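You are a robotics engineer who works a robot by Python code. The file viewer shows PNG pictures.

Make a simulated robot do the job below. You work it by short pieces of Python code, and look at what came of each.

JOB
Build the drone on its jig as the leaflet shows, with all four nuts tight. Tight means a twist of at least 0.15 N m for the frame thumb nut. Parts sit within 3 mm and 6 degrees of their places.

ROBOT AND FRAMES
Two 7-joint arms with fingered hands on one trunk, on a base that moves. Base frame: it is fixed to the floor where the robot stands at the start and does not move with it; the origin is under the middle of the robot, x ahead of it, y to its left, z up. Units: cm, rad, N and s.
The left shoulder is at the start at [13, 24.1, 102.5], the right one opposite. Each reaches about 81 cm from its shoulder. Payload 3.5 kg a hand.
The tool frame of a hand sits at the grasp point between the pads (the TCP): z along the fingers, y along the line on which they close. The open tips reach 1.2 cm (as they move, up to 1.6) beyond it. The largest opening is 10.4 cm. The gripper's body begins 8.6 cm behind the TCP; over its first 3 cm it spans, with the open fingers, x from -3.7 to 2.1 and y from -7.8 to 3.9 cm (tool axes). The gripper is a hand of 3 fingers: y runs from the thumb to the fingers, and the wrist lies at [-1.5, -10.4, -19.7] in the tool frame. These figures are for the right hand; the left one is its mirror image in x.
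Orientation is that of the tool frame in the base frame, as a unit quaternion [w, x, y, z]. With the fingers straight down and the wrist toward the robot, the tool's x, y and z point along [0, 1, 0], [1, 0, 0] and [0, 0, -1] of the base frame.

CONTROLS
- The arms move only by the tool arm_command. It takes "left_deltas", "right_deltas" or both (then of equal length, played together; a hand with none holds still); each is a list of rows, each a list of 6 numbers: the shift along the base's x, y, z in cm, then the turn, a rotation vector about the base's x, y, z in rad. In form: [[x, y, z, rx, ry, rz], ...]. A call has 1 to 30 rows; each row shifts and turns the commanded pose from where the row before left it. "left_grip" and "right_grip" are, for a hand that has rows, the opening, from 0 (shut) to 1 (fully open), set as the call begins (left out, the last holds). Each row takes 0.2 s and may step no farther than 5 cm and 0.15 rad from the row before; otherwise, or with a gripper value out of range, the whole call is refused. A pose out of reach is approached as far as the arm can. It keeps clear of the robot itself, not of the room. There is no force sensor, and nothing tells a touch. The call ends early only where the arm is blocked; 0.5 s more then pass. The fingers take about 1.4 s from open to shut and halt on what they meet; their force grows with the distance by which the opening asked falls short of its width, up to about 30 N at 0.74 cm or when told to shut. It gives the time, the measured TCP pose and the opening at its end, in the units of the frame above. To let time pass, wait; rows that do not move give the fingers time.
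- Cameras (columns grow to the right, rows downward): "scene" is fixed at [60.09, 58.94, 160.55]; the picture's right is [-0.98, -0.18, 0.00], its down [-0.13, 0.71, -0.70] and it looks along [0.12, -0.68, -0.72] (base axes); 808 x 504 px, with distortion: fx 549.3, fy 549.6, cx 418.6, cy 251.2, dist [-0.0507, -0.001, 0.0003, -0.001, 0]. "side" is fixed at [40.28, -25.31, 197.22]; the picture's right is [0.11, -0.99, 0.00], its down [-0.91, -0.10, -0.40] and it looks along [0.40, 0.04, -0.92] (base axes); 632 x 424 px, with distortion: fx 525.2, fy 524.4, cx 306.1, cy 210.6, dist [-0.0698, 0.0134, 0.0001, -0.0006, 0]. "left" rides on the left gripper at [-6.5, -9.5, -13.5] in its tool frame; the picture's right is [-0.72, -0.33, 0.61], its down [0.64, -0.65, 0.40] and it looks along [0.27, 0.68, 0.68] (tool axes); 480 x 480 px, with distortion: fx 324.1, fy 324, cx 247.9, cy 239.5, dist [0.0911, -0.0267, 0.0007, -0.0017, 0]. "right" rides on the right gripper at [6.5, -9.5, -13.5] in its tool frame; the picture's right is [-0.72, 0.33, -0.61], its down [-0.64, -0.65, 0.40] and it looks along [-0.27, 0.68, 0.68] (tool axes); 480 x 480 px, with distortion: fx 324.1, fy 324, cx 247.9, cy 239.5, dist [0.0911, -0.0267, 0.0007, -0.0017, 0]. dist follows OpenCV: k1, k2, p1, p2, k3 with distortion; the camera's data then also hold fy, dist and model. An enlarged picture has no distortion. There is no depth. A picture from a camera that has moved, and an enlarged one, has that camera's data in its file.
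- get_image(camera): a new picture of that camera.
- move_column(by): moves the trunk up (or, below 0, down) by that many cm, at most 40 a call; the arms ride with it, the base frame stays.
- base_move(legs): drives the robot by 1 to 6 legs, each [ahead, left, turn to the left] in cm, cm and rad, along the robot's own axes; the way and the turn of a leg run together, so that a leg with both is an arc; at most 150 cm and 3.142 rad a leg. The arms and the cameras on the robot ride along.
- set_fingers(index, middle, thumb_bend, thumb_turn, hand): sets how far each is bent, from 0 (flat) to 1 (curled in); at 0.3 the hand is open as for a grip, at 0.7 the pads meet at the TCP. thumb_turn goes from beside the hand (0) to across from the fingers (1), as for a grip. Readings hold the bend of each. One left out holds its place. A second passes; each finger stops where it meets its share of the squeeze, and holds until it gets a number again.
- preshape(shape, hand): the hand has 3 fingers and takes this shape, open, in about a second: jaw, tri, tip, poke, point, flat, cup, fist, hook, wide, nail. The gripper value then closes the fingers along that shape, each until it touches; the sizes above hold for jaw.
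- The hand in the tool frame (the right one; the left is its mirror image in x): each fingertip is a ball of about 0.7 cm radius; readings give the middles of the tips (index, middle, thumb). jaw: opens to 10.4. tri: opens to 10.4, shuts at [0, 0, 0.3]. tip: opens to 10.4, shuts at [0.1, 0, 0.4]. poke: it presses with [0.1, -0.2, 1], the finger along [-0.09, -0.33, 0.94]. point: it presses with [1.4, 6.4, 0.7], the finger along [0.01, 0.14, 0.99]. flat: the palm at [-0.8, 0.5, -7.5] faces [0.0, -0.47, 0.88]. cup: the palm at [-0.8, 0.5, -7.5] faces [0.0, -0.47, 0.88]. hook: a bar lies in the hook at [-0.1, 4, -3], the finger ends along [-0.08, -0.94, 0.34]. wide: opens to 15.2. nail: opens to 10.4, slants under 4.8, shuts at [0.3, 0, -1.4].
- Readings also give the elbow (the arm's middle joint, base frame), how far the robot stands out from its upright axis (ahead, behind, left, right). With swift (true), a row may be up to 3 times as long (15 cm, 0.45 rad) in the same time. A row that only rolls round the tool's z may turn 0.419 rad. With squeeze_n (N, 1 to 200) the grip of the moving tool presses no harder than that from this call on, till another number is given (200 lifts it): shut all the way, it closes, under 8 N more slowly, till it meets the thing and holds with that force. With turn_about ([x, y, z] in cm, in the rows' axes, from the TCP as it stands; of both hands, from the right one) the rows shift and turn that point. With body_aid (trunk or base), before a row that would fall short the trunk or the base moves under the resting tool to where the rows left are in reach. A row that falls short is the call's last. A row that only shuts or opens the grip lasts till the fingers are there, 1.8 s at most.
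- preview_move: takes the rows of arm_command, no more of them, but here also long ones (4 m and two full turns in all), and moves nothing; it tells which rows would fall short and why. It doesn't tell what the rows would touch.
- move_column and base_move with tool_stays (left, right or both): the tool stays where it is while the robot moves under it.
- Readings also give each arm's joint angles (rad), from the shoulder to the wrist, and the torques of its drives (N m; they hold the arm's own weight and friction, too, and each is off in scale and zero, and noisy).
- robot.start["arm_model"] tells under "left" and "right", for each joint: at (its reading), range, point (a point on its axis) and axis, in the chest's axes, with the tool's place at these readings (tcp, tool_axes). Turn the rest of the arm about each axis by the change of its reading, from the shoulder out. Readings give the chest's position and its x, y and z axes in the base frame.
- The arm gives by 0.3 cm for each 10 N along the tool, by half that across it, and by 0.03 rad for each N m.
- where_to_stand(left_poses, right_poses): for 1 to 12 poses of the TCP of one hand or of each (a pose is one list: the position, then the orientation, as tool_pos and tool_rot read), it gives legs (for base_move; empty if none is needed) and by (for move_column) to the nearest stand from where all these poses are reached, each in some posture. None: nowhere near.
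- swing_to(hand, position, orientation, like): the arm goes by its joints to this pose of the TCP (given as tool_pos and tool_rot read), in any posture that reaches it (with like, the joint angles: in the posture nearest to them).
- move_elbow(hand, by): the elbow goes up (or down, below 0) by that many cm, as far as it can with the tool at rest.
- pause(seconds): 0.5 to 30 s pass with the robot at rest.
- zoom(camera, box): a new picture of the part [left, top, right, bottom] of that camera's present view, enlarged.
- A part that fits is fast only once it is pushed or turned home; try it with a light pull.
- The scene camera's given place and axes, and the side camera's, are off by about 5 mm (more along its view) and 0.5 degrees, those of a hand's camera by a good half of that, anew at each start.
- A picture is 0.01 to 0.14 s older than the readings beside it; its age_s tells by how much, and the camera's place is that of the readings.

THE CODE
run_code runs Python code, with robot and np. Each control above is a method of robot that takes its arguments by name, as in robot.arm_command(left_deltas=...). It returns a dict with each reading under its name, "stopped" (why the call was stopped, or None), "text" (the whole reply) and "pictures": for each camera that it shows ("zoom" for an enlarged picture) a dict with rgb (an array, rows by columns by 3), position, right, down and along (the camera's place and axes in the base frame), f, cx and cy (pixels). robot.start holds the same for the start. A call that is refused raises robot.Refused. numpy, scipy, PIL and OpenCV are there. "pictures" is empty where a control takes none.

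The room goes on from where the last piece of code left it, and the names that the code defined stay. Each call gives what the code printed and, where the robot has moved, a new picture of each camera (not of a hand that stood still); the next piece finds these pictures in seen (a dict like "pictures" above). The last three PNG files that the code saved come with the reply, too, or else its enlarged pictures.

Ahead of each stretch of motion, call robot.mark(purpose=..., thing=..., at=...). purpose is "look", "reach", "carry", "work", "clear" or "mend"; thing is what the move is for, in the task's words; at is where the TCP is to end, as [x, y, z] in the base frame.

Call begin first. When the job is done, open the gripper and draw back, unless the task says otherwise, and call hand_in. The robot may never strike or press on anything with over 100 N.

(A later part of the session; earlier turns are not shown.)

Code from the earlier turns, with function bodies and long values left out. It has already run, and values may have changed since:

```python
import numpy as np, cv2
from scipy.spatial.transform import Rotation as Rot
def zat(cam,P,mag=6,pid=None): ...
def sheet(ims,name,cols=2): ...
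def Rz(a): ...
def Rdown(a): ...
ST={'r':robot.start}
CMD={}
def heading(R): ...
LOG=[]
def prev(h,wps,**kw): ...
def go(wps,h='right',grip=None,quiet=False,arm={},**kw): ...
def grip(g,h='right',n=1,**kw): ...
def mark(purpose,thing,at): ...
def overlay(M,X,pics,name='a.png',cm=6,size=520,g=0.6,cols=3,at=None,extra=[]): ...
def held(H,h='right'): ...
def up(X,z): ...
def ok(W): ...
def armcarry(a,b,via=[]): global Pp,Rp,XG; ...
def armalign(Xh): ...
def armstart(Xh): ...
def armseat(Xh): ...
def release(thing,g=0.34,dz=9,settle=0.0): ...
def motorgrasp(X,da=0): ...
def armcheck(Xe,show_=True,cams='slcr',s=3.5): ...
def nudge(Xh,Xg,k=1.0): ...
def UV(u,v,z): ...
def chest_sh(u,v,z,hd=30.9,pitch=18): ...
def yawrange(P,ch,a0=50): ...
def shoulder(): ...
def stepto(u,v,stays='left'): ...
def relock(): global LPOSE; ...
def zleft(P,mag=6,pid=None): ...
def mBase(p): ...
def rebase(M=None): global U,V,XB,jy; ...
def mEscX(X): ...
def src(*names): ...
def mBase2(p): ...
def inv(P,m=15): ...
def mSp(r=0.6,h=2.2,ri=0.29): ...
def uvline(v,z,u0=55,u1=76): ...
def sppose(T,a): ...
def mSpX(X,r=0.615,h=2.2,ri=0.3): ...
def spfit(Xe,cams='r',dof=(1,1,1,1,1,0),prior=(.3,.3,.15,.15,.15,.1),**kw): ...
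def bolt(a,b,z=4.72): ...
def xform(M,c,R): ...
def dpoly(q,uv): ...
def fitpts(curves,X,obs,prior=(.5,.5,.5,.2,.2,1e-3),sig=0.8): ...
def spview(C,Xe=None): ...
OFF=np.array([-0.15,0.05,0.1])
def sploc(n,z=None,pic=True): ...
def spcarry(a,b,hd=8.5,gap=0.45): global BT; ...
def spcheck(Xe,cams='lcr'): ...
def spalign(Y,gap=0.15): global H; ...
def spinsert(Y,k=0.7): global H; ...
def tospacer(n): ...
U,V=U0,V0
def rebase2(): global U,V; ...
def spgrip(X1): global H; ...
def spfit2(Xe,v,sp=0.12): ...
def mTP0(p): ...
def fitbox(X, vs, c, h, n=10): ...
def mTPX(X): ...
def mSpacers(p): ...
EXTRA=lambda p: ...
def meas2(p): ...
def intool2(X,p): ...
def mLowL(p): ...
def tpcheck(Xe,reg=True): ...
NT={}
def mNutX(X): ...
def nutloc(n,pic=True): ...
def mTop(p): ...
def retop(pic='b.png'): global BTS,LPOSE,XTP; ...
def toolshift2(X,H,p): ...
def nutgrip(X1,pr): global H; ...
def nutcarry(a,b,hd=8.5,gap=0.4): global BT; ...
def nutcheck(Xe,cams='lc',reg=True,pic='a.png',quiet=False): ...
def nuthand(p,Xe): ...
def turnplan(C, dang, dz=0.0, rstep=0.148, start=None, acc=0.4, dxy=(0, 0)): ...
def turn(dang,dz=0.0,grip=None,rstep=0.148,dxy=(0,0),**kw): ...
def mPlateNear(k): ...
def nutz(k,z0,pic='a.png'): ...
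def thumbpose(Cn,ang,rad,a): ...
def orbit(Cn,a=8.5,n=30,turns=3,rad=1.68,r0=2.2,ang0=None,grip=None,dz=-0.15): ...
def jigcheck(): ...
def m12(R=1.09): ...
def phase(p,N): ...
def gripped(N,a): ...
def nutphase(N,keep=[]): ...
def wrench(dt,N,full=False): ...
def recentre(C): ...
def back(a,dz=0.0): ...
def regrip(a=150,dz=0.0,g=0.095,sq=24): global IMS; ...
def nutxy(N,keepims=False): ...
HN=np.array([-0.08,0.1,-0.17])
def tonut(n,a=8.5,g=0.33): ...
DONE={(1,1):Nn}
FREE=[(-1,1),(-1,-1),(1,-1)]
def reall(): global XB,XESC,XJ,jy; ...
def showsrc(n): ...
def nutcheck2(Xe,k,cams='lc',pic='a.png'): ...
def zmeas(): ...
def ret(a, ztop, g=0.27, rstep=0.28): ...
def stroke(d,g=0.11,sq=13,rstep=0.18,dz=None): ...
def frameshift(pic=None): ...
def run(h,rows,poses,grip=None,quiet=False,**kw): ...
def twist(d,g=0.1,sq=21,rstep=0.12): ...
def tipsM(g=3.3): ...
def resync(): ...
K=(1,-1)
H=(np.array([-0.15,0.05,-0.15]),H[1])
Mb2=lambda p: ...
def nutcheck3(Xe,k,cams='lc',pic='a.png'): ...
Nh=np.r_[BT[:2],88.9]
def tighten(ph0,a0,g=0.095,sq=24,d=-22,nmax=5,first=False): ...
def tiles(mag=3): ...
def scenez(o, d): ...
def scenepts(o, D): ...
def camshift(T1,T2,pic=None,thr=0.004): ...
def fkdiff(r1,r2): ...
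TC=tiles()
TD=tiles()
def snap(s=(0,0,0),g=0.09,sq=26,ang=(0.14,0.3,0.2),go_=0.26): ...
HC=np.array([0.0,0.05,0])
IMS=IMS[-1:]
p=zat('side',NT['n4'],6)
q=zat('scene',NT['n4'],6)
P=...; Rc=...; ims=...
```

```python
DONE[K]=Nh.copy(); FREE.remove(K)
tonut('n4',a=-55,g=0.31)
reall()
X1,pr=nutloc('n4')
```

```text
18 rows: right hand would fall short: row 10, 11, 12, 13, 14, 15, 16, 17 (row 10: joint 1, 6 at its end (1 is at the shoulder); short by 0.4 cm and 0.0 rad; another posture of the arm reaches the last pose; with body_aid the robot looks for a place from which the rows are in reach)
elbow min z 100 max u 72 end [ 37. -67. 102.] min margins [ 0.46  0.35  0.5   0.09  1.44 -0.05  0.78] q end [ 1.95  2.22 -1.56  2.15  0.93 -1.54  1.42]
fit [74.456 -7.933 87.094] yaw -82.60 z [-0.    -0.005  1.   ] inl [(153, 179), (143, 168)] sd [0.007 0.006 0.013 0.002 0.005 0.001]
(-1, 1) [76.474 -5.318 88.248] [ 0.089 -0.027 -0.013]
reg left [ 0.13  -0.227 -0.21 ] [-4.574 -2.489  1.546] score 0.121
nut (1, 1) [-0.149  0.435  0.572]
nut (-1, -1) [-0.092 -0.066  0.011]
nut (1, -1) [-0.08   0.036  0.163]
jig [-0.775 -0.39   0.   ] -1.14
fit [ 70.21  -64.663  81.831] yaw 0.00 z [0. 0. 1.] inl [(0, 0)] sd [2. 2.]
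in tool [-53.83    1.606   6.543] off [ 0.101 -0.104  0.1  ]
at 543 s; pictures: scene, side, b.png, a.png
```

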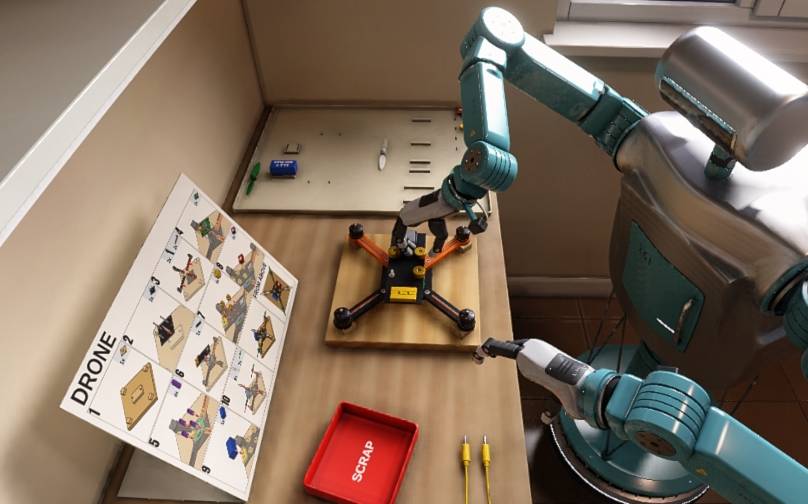

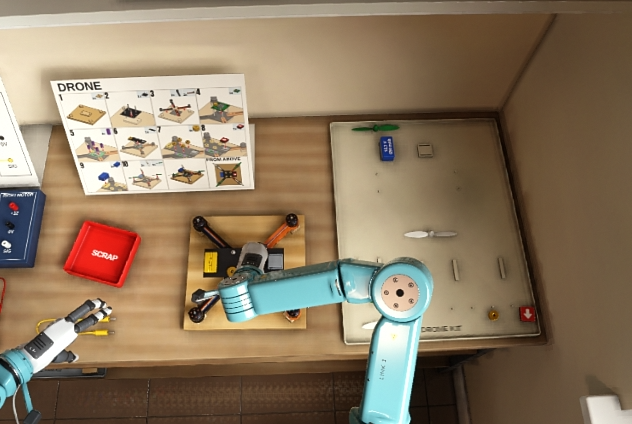

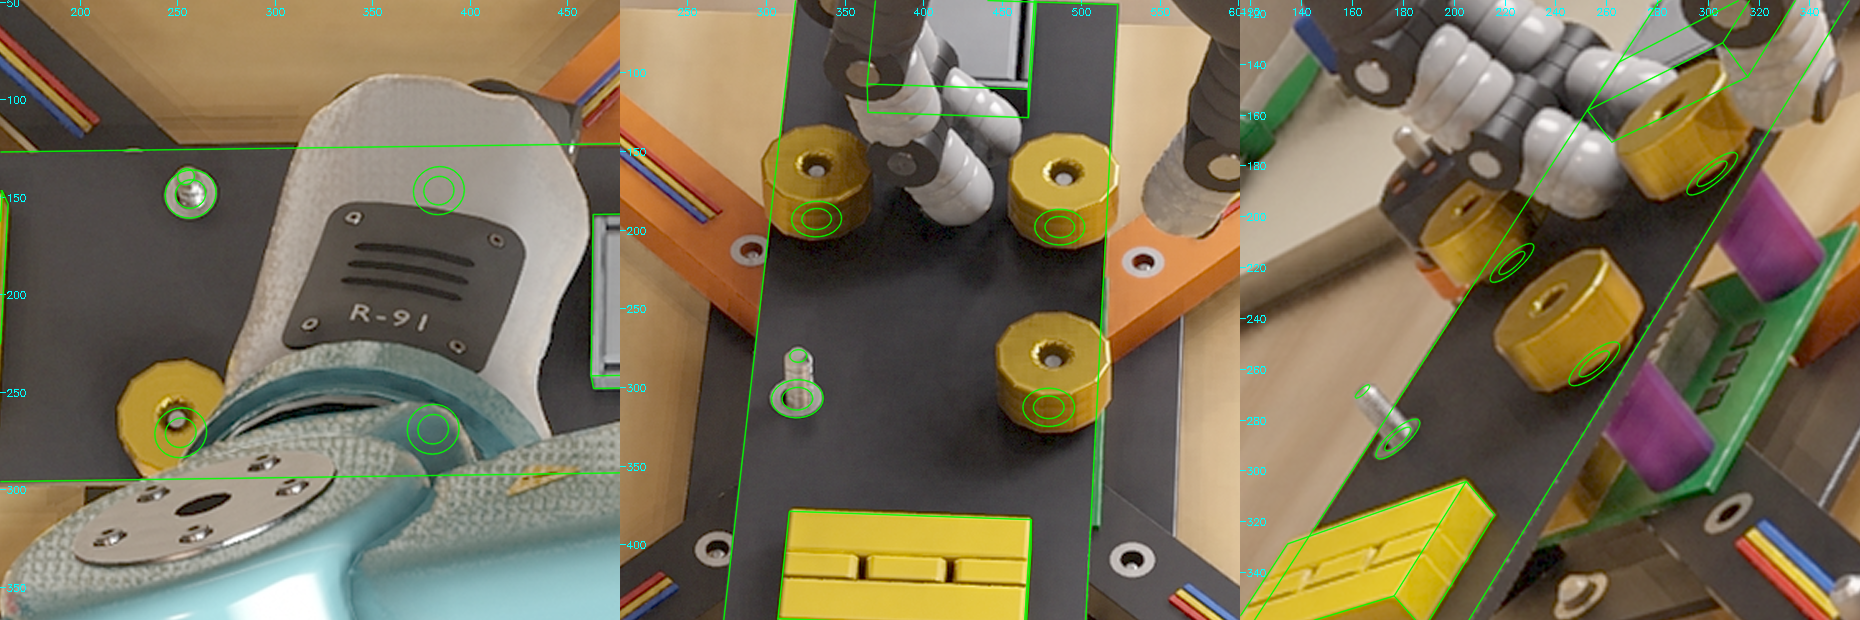

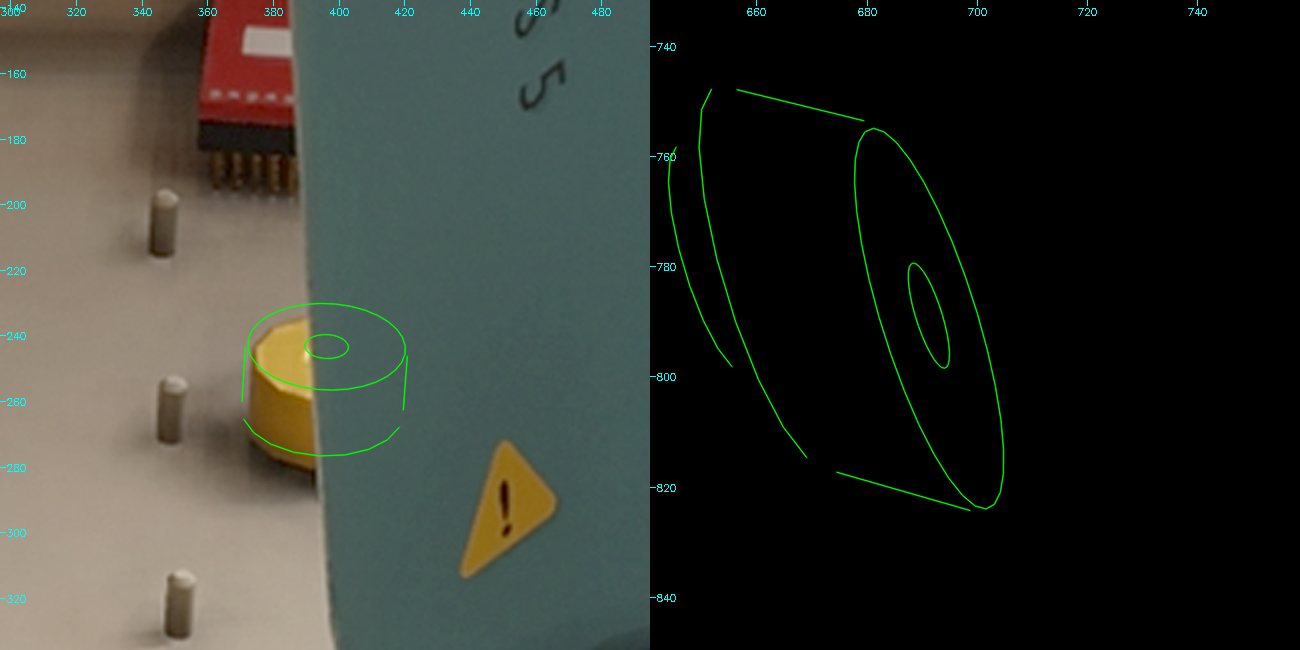

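```python
for a in (-55,-48):
  for bow,f in ((0,0.0),(6,0.2),(10,0.3)):
    R=Rdown(a); P,Rc=CMD['right']; Pg=NT['n4']+OFF-R@HN; d=(Pg-P)*[1,1,0]; L=np.linalg.norm(d); d/=L; a0=heading(Rc); Vv=np.r_[V[:2],0]
    W=[(P+[0,0,3.2],None),(P+13*d+[0,0,3.4]+bow*0.5*Vv,a0),(P+0.65*L*d+[0,0,1.5]+bow*Vv,a0+f*(a-a0)),(Pg-1.5*d+[0,0,4.5],R),(Pg+[0,0,2.2],R),(Pg,R)]; print(a,bow); ok(W)
```

```text
-55 0
20 rows: every row is in reach
elbow min z 98 max u 72 end [ 37. -67. 104.] min margins [0.44 0.34 0.5  0.05 1.5  0.3  1.08] q end [ 1.79  2.22 -1.58  2.15  0.93 -1.41  1.52]
-55 6
19 rows: every row is in reach
elbow min z 100 max u 72 end [ 37. -67. 103.] min margins [0.46 0.34 0.5  0.22 1.5  0.33 1.08] q end [ 1.83  2.22 -1.59  2.15  0.92 -1.43  1.5 ]
-55 10
19 rows: every row is in reach
elbow min z 101 max u 72 end [ 37. -67. 103.] min margins [0.46 0.34 0.5  0.31 1.5  0.33 1.08] q end [ 1.84  2.22 -1.6   2.15  0.92 -1.43  1.5 ]
-48 0
19 rows: every row is in reach
elbow min z 98 max u 72 end [ 35. -67. 103.] min margins [0.44 0.3  0.5  0.05 1.5  0.3  1.08] q end [ 1.85  2.26 -1.6   2.16  0.93 -1.34  1.36]
-48 6
18 rows: every row is in reach
elbow min z 100 max u 72 end [ 35. -67. 102.] min margins [0.46 0.3  0.5  0.22 1.5  0.34 1.08] q end [ 1.89  2.26 -1.62  2.16  0.92 -1.36  1.35]
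-48 10
19 rows: every row is in reach
elbow min z 101 max u 72 end [ 35. -67. 103.] min margins [0.46 0.3  0.5  0.31 1.5  0.37 1.08] q end [ 1.85  2.26 -1.6   2.16  0.93 -1.34  1.36]
at 543 s; pictures: scene, side
```

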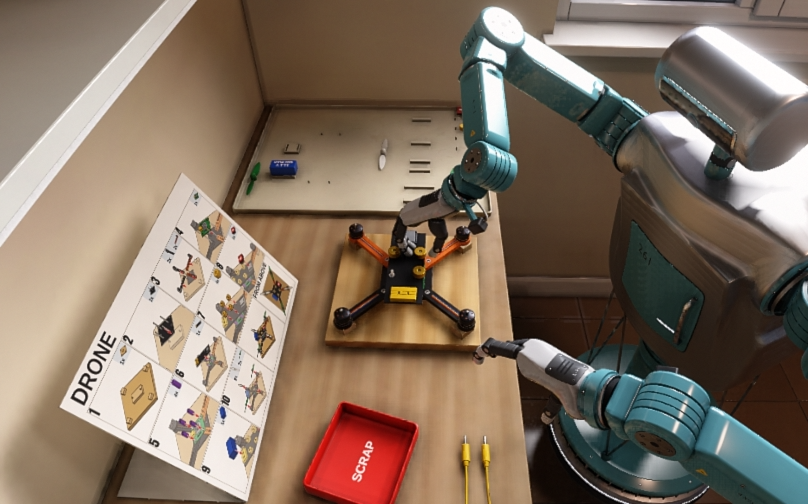

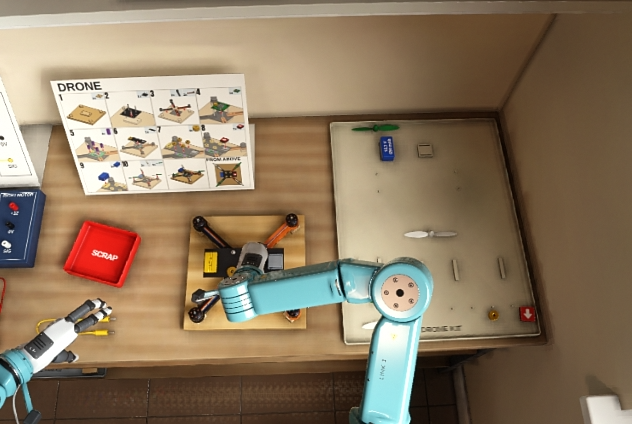

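```python
a=-53; bow=6; f=0.2
R=Rdown(a); P,Rc=CMD['right']; Pg=NT['n4']+OFF-R@HN; d=(Pg-P)*[1,1,0]; L=np.linalg.norm(d); d/=L; a0=heading(Rc)
W=[(P+[0,0,3.2],None),(P+13*d+[0,0,3.4]+bow*0.5*Vv,a0),(P+0.65*L*d+[0,0,1.5]+bow*Vv,a0+f*(a-a0)),(Pg-1.5*d+[0,0,4.5],R),(Pg+[0,0,2.2],R)]
mark('reach','thumb nut',Pg)
if ok(W):
    go(W,grip=0.31,blend=1.6)
    reall()
    X1,pr=nutloc('n4')
```

```text
18 rows: every row is in reach
elbow min z 100 max u 72 end [ 36. -67. 103.] min margins [0.46 0.33 0.5  0.22 1.5  0.33 1.08] q end [ 1.88  2.23 -1.53  2.16  0.96 -1.48  1.41]
t 546.6 right [ 69.79 -64.27  83.82] a -53.6 z [ 0.002  0.001 -1.   ] w 3.27 | meas-cmd [-0.172  0.11  -0.041] [  0.635  -1.897 -11.126] | elbow [36.4, -66.19, 97.56] q [2.176, 2.239, -1.658, 2.154, 0.864, -1.639, 1.295] 
fit [74.45  -7.934 87.107] yaw -82.63 z [-0.003 -0.004  1.   ] inl [(156, 180), (153, 178)] sd [0.006 0.007 0.012 0.002 0.005 0.001]
(-1, 1) [76.472 -5.325 88.263] [-0.002 -0.007  0.002]
reg left [-0.191 -0.115 -0.026] [-0.422 -4.999 -1.535] score 0.134
nut (1, 1) [-0.043 -0.113 -0.024]
nut (-1, -1) [-0.081 -0.097 -0.018]
nut (1, -1) [-0.059 -0.125 -0.017]
jig [-0.757 -0.398  0.   ] -1.23
fit [ 70.105 -64.338  81.831] yaw 0.00 z [0. 0. 1.] inl [(49, 57)] sd [0.009 0.011]
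in tool [0.222 0.18  1.84 ] off [-0.003  0.22   0.1  ]
at 547 s; pictures: scene, right, side, b.png, a.png
```

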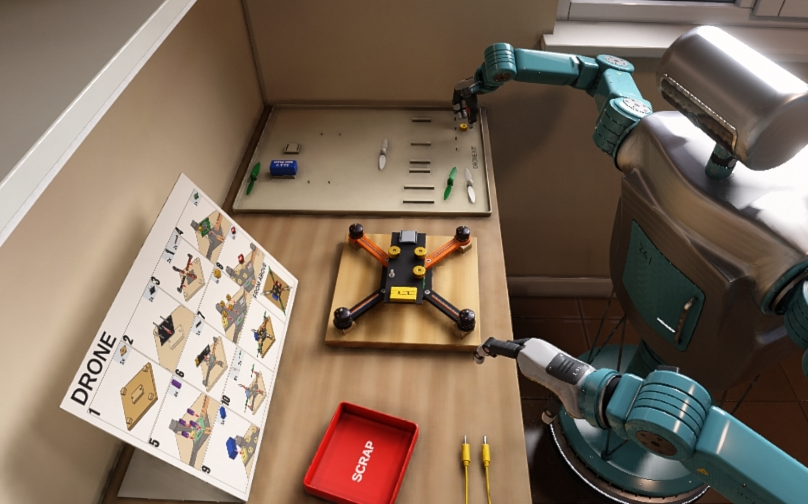

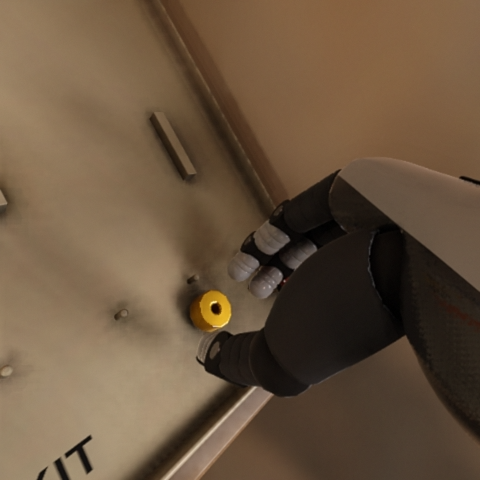

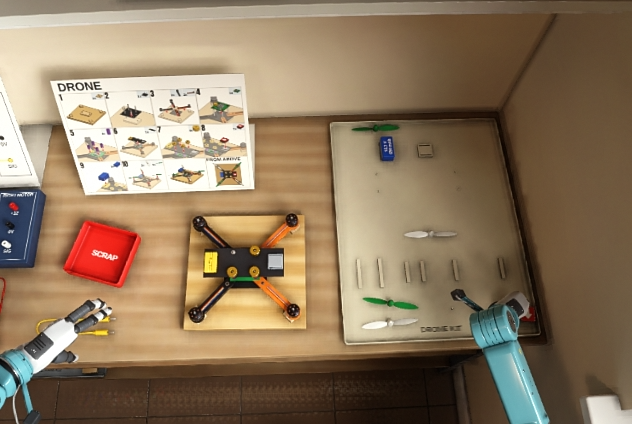

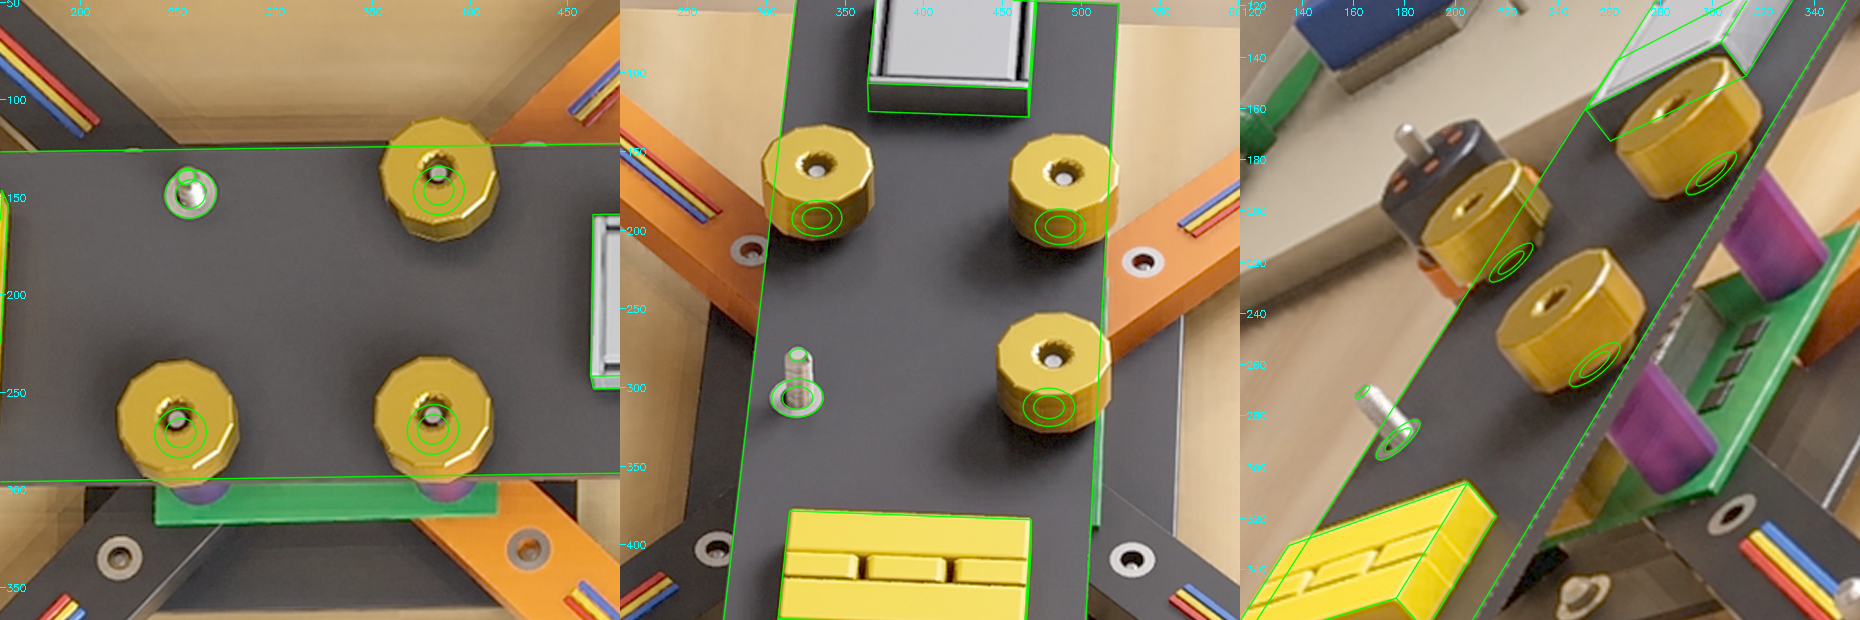

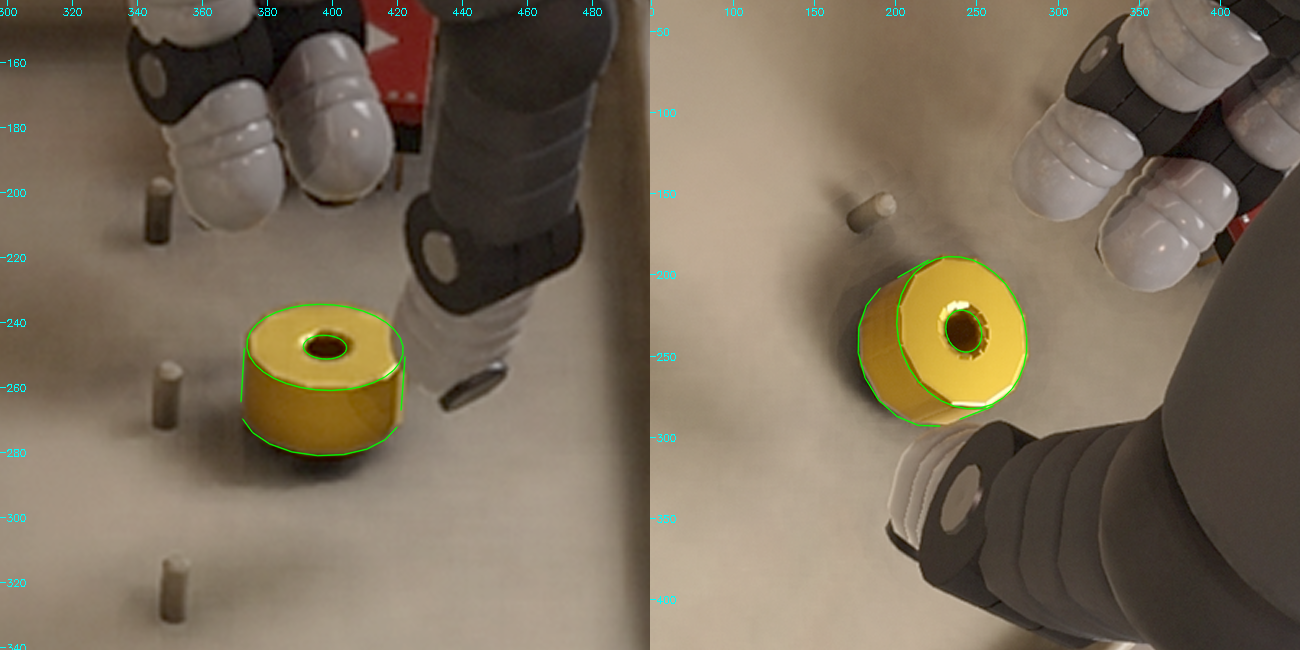

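```python
HN=np.array([-0.1,0.08,-0.1])
print(toolshift2(X1,HN,pr)[0])
okk=nutgrip(X1,pr); print(okk)
K=(-1,1); BT=BTS[K]; Rt=Rdown(35); Pt=BT+[0,0,1.4+0.35]+OFF-Rt@np.array([-0.15,0.05,-0.1])+[0.15,-0.15,0]; P,Rc=CMD['right']; d=(P-Pt)*[1,1,0]; L=np.linalg.norm(d); d/=L
W=[(P+[0,0,4],None),(P-0.33*L*d+5*Vv+[0,0,8],-10),(Pt+14*d+Vv+[0,0,2.0],25),(Pt+1.2*d+[0,0,1.4],Rt),(Pt,Rt)]; ok(W)
```

```text
[ 70.281 -64.27   81.921]
t 547.5 right [ 70.09 -64.05  81.85] a -53.6 z [ 0.002  0.001 -1.   ] w 3.27 | meas-cmd [-0.191  0.22  -0.071] [  0.635  -1.897 -11.126] | elbow [36.4, -66.19, 97.56] q [2.168, 2.239, -1.726, 2.15, 0.829, -1.587, 1.335] 
t 548.9 right [ 70.07 -64.06  81.83] a -53.6 z [ 0.002  0.001 -1.   ] w 1.53 | meas-cmd [-0.211  0.21  -0.091] [  0.635  -1.897 -11.126] | elbow [36.4, -66.19, 97.56] q [2.168, 2.239, -1.726, 2.152, 0.827, -1.585, 1.335] 
  tips [[0.58, 1.31, 0.41], [-1.06, 1.43, 0.38], [0.07, -1.65, 0.3]] [0.66, 0.65, 0.63, 1.0]
fit [ 69.836 -64.084  81.831] yaw 0.00 z [0. 0. 1.] inl [(31, 39)] sd [0.012 0.013]
in tool [-0.285 -0.155 -0.095]
True
19 rows: every row is in reach
elbow min z 99 max u 72 end [ 67. -38.  99.] min margins [0.85 0.34 0.91 0.27 1.69 0.39 1.68] q end [ 1.68  0.68 -1.07  1.82  0.97 -1.59  0.89]
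at 549 s; pictures: scene, right, side, b.png
```

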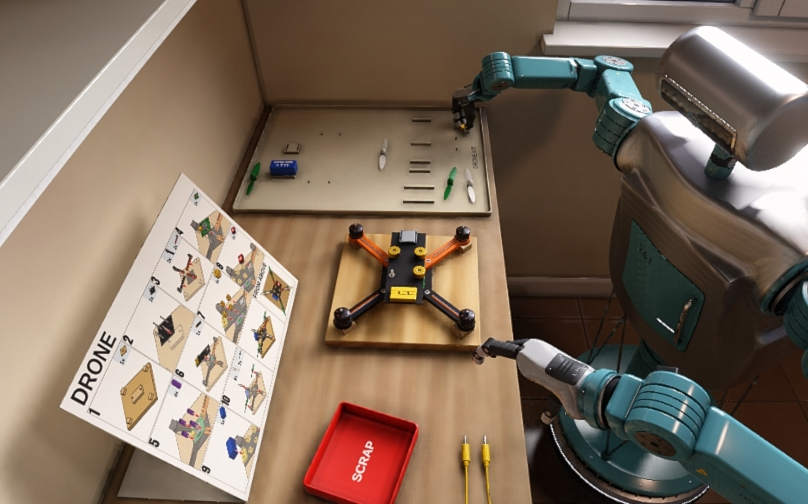

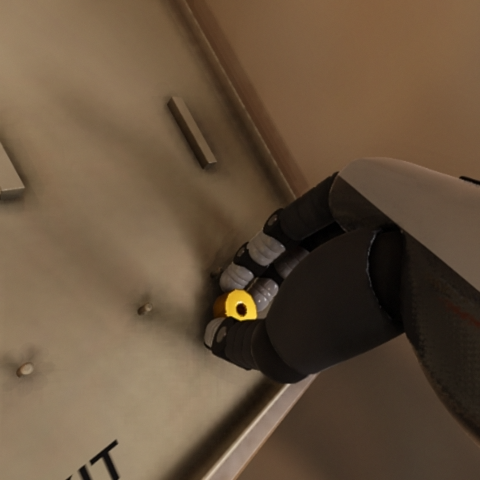

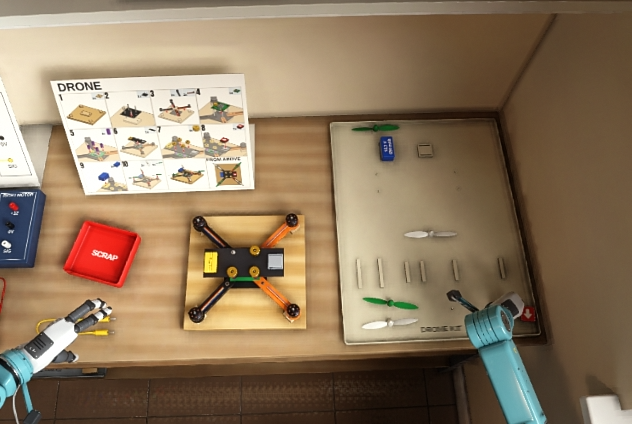

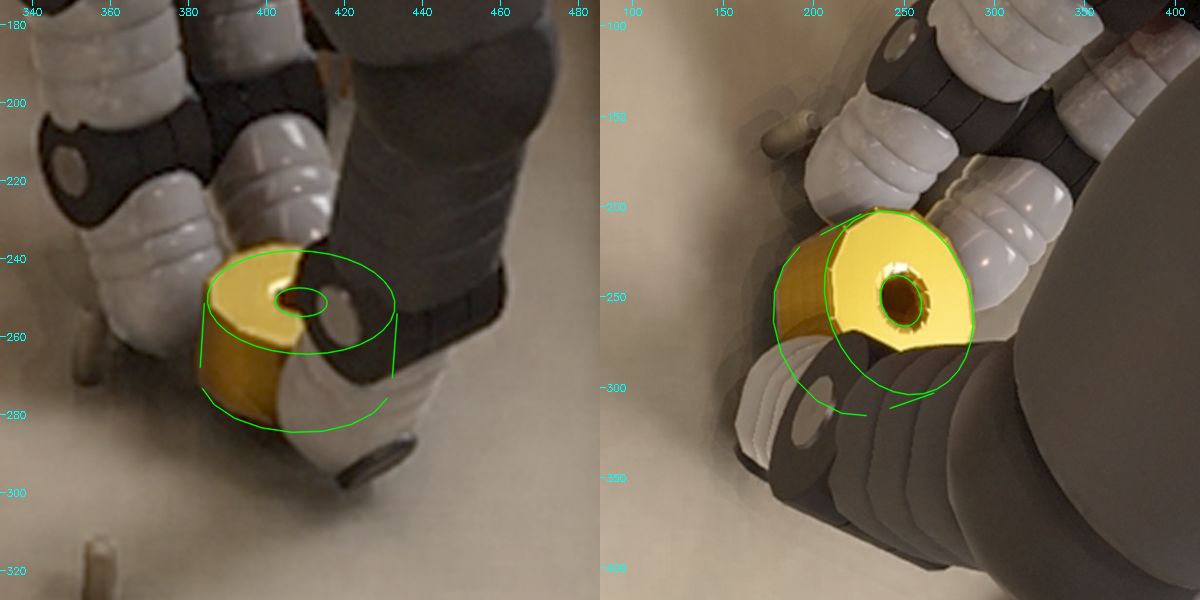

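```python
H=(np.array([-0.25,0.0,-0.05]),H[1])
Pt=BT+[0,0,1.4+0.35]+OFF-Rt@H[0]+[0.15,-0.15,0]
W=[(P+[0,0,4],None),(P-0.33*L*d+5*Vv+[0,0,8],-10),(Pt+14*d+Vv+[0,0,2.0],25),(Pt+1.2*d+[0,0,1.4],Rt),(Pt,Rt)]
mark('carry','thumb nut',Pt-[0,0,1.1]); go(W)
Y,v,e=nutcheck3((held(H)[0]+[0.15,0,-0.05],np.eye(3)),K)
```

```text
t 553.2 right [76.26 -5.07 90.07] a 34.1 z [ 0.001  0.002 -1.   ] w 1.65 | meas-cmd [-0.068  0.15   0.007] [  1.774  -0.924 -16.571] | elbow [66.88, -39.86, 107.4] q [2.094, 0.745, -1.611, 1.82, 1.185, -1.302, 1.082] 
fit [76.556 -5.292 89.982] yaw 0.02 z [0.001 0.016 1.   ] inl [(57, 60), (51, 57)] sd [0.013 0.014 0.01  0.012 0.012]
fit [76.476 -5.349 88.263] yaw 0.00 z [0. 0. 1.] inl [(22, 22), (15, 19)] sd [0.016 0.018]
bolt seen - BTS [ 0.005 -0.024  0.   ]
bottom-bolt [0.078 0.034 0.319] gap to plate 1.48 axis [0.001 0.016] tool [-0.366 -0.01  -0.058]
at 553 s; pictures: scene, right, side, a.png
```

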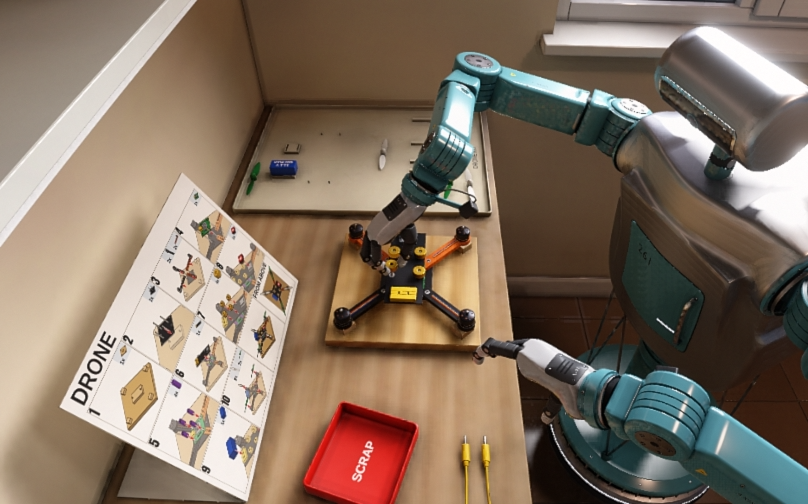

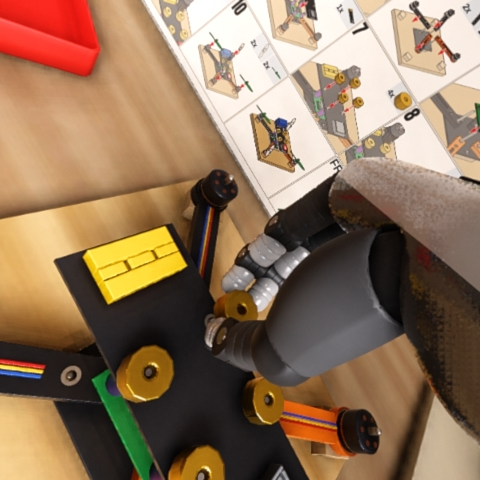

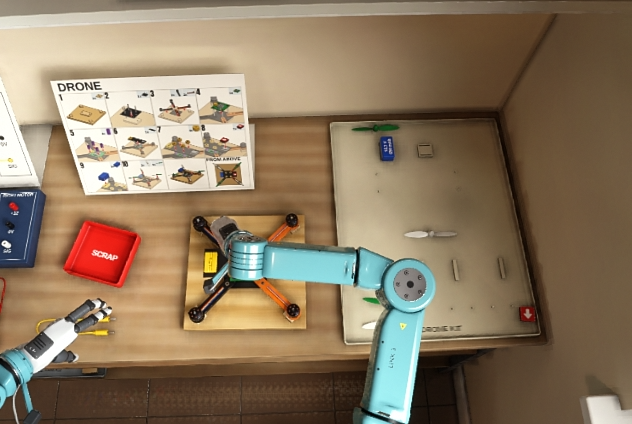

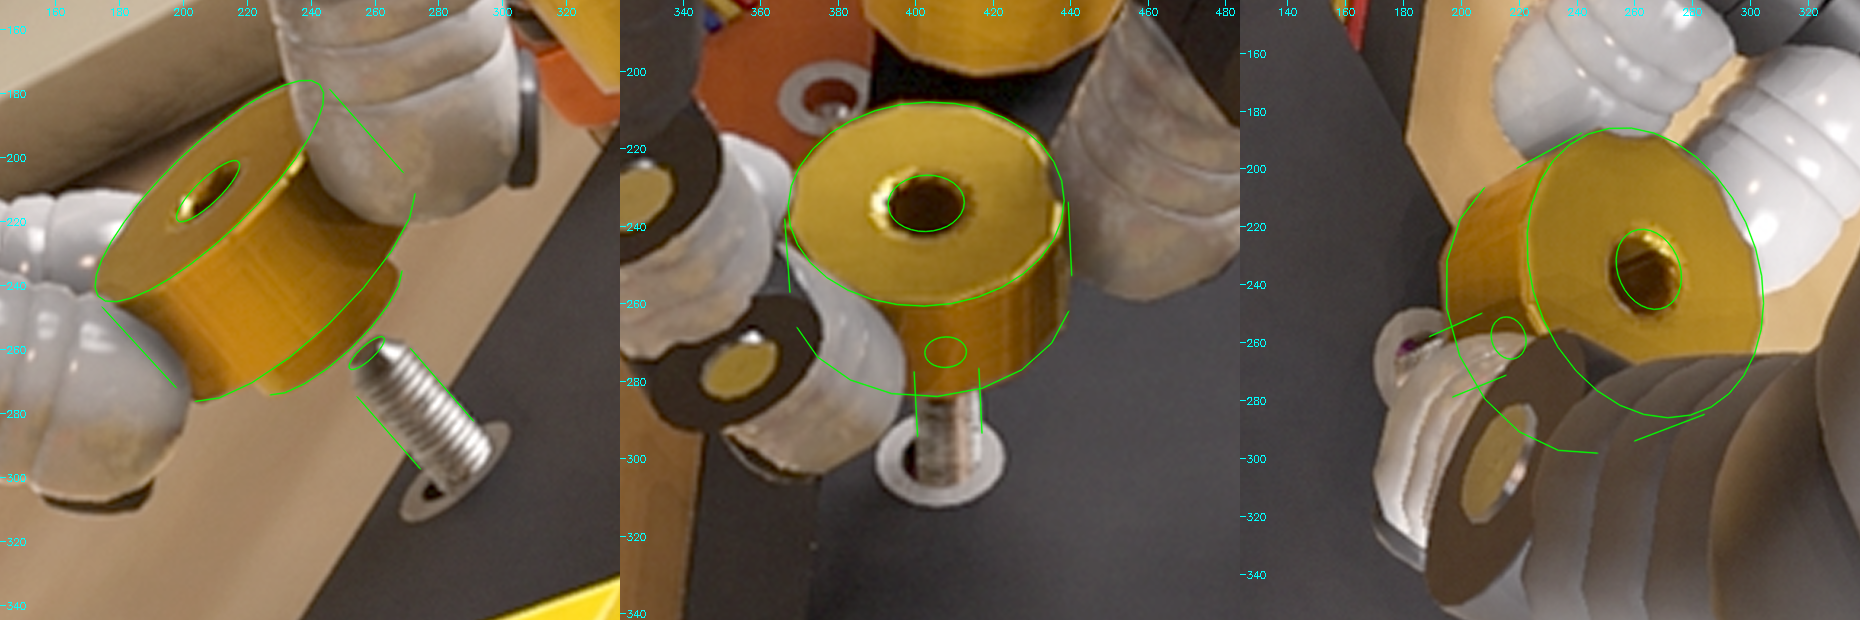

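```python
P,Rc=CMD['right']; d=np.array([-0.08,-0.03,0])
rows=[[*map(float,d[:2]),-0.1,0,0,0],[0,0,-0.2,0,0,0],[0,0,-0.3,0,0,0],[0,0,-0.35,0,0,0],[0,0,-0.25,0,0,0]]
poses=[(P,Rc)]
for r_ in rows: poses.append((poses[-1][0]+r_[:3],Rc))
run('right',rows,poses)
Y,v=nutcheck((Y[0]+d+[0,0,-1.15],np.eye(3)),reg=False); z=nutz(K,Y[0][2],pic=None)
for e_ in (-95,-85,-75):
    W=[(CMD['right'][0],Rdown(a)) for a in (-30,e_)]; prev('right',W)
W=[(CMD['right'][0],Rdown(a)) for a in (100,152)]; prev('right',W); print(zmeas(),ST['r']['right_fingertips'])
```

```text
t 554.7 right [76.11 -5.08 88.98] a 34.1 z [ 0.002  0.004 -1.   ] w 1.26 | meas-cmd [-0.138  0.17   0.117] [  3.549  -1.847 -16.571] | elbow [67.0, -40.26, 106.78] q [2.073, 0.757, -1.62, 1.843, 1.157, -1.288, 1.1] 
fit [76.4   -5.307 88.892] yaw -0.02 z [-0.001 -0.021  1.   ] inl [(48, 54), (42, 53)] sd [0.013 0.015 0.011 0.016 0.012]
bottom-bolt [-0.07   0.047 -0.771] gap to plate 0.39 axis [-0.001 -0.021] tool [-0.065  0.003 -0.115]
gap 0.286
20 rows: every row is in reach
19 rows: every row is in reach
17 rows: every row is in reach
18 rows: every row is in reach
88.87848267502044 [[0.8, 1.26, 0.43], [-1.11, 1.31, 0.39], [0.07, -1.51, 0.3]]
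at 555 s; pictures: scene, right, side, a.png
```

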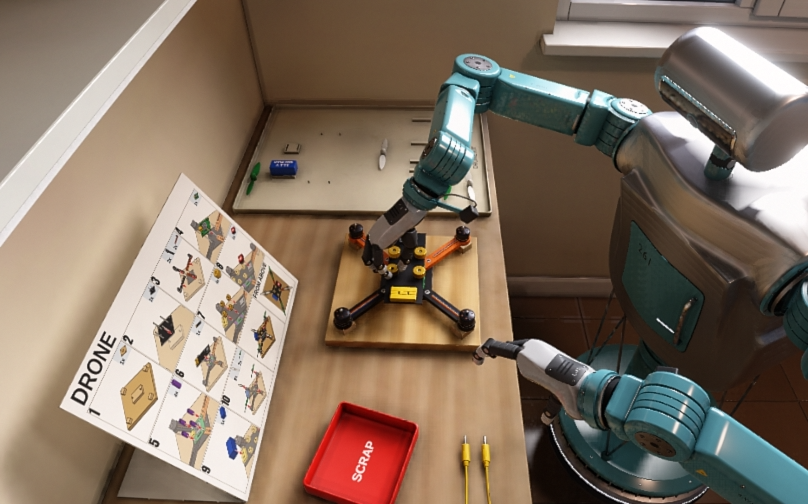

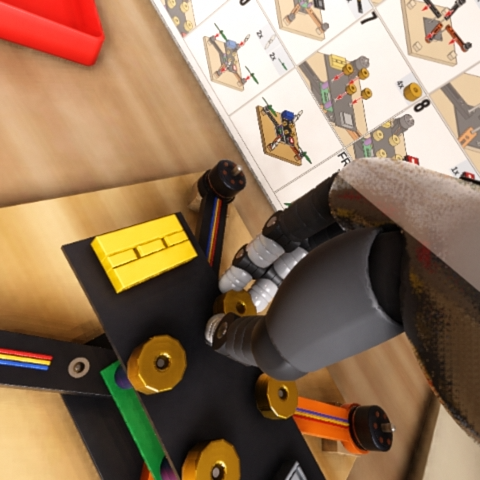

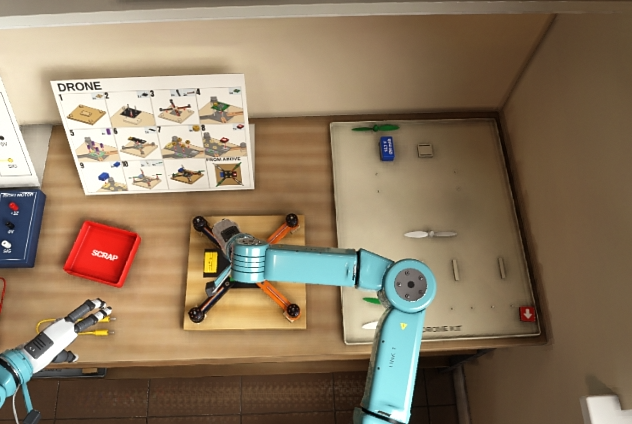

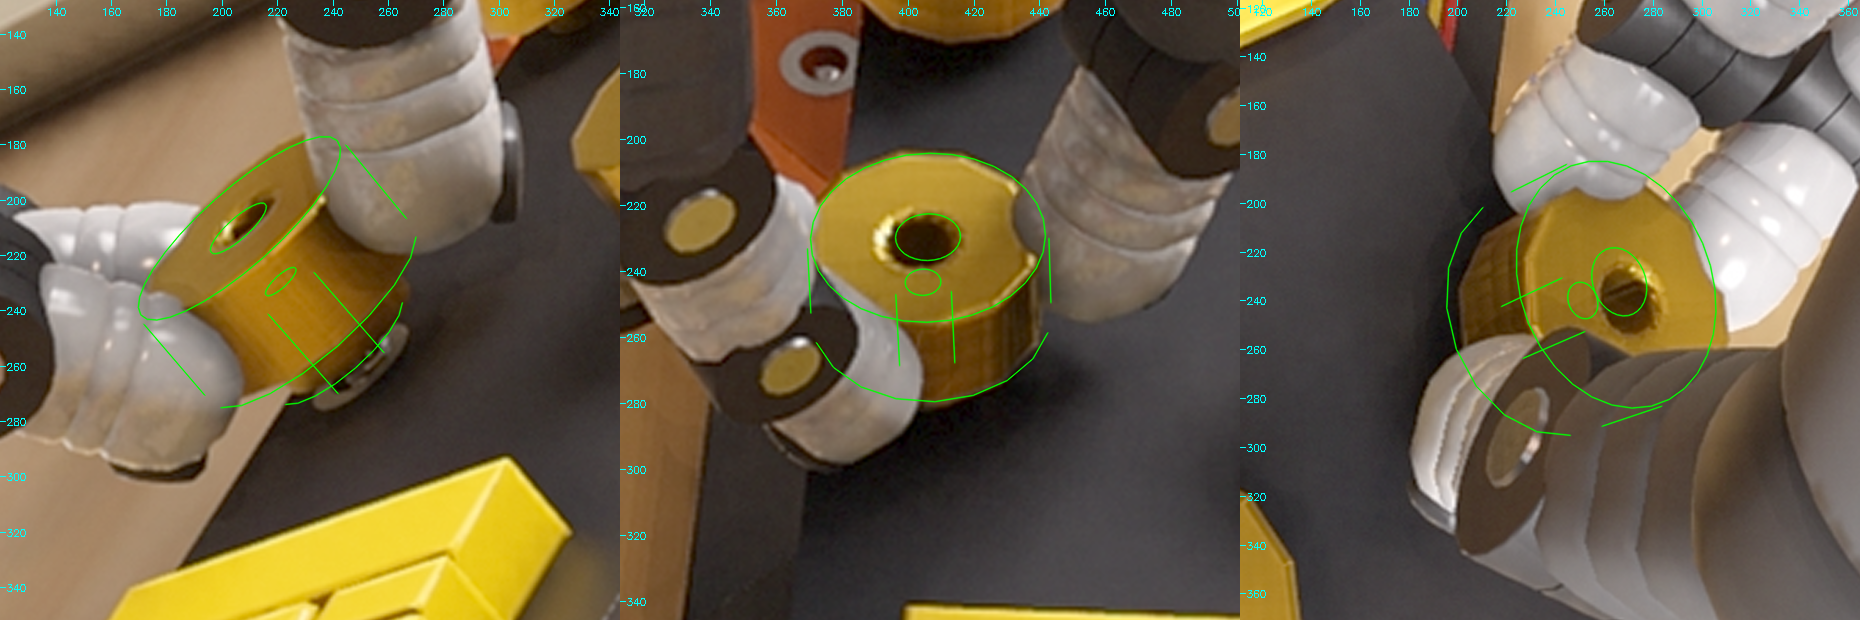

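```python
HC=np.array([-0.2,0.03,0]); Nh=np.r_[BT[:2],88.78]; IMS=[]; CC=np.array([76.42,-5.45,0])
mark('work','thumb nut',CMD['right'][0]-[0,0,0.3])
turn(-125,dz=-0.2,grip=0.115,dxy=recentre(CC)); TOT=125
z=nutz(K,88.76); Nh[2]=z; nutphase(Nh); print(ST['r']['right_fingertips'],zmeas())
HC=np.array([-0.08,0.05,0])
ret(150,Nh[2]-0.03,g=0.26); nutphase(Nh); sheet(IMS,'b.png'); print(zmeas()); frameshift();
```

```text
t 558.7 right [76.33 -5.44 88.82] a -90.9 z [ 0.002  0.002 -1.   ] w 1.08 | meas-cmd [-0.29  -0.02   0.157] [  2.  -2. -16.] | elbow [60.39, -18.84, 110.17] q [2.175, -0.017, -2.166, 0.688, 1.929, -2.032, 2.644] 
gap 0.273
  a -91.0 phase 11 in-hand 12.0 tool [-0.243 -0.15  -0.09 ]
[[0.68, 1.17, 0.54], [-1.11, 1.31, 0.39], [-0.01, -1.59, 0.31]] 88.75476859336295
t 563.8 right [76.16 -5.52 88.79] a 149.1 z [-0.002 -0.001 -1.   ] w 2.64 | meas-cmd [-0.263  0.024 -0.018] [ -1.      1.732 -16.1  ] | elbow [66.15, -29.56, 105.79] q [2.0, 0.398, -1.621, 0.752, 2.295, -1.717, -1.635] 
  a 149.0 phase 10 in-hand 11.0 tool [-0.214  0.084 -0.024]
88.77295712799247
top shift [-0.098 -0.016  0.   ] -0.18
left cam shift [ 0.068 -0.208  0.   ] -0.03
at 564 s; pictures: scene, right, side, a.png, b.png
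```

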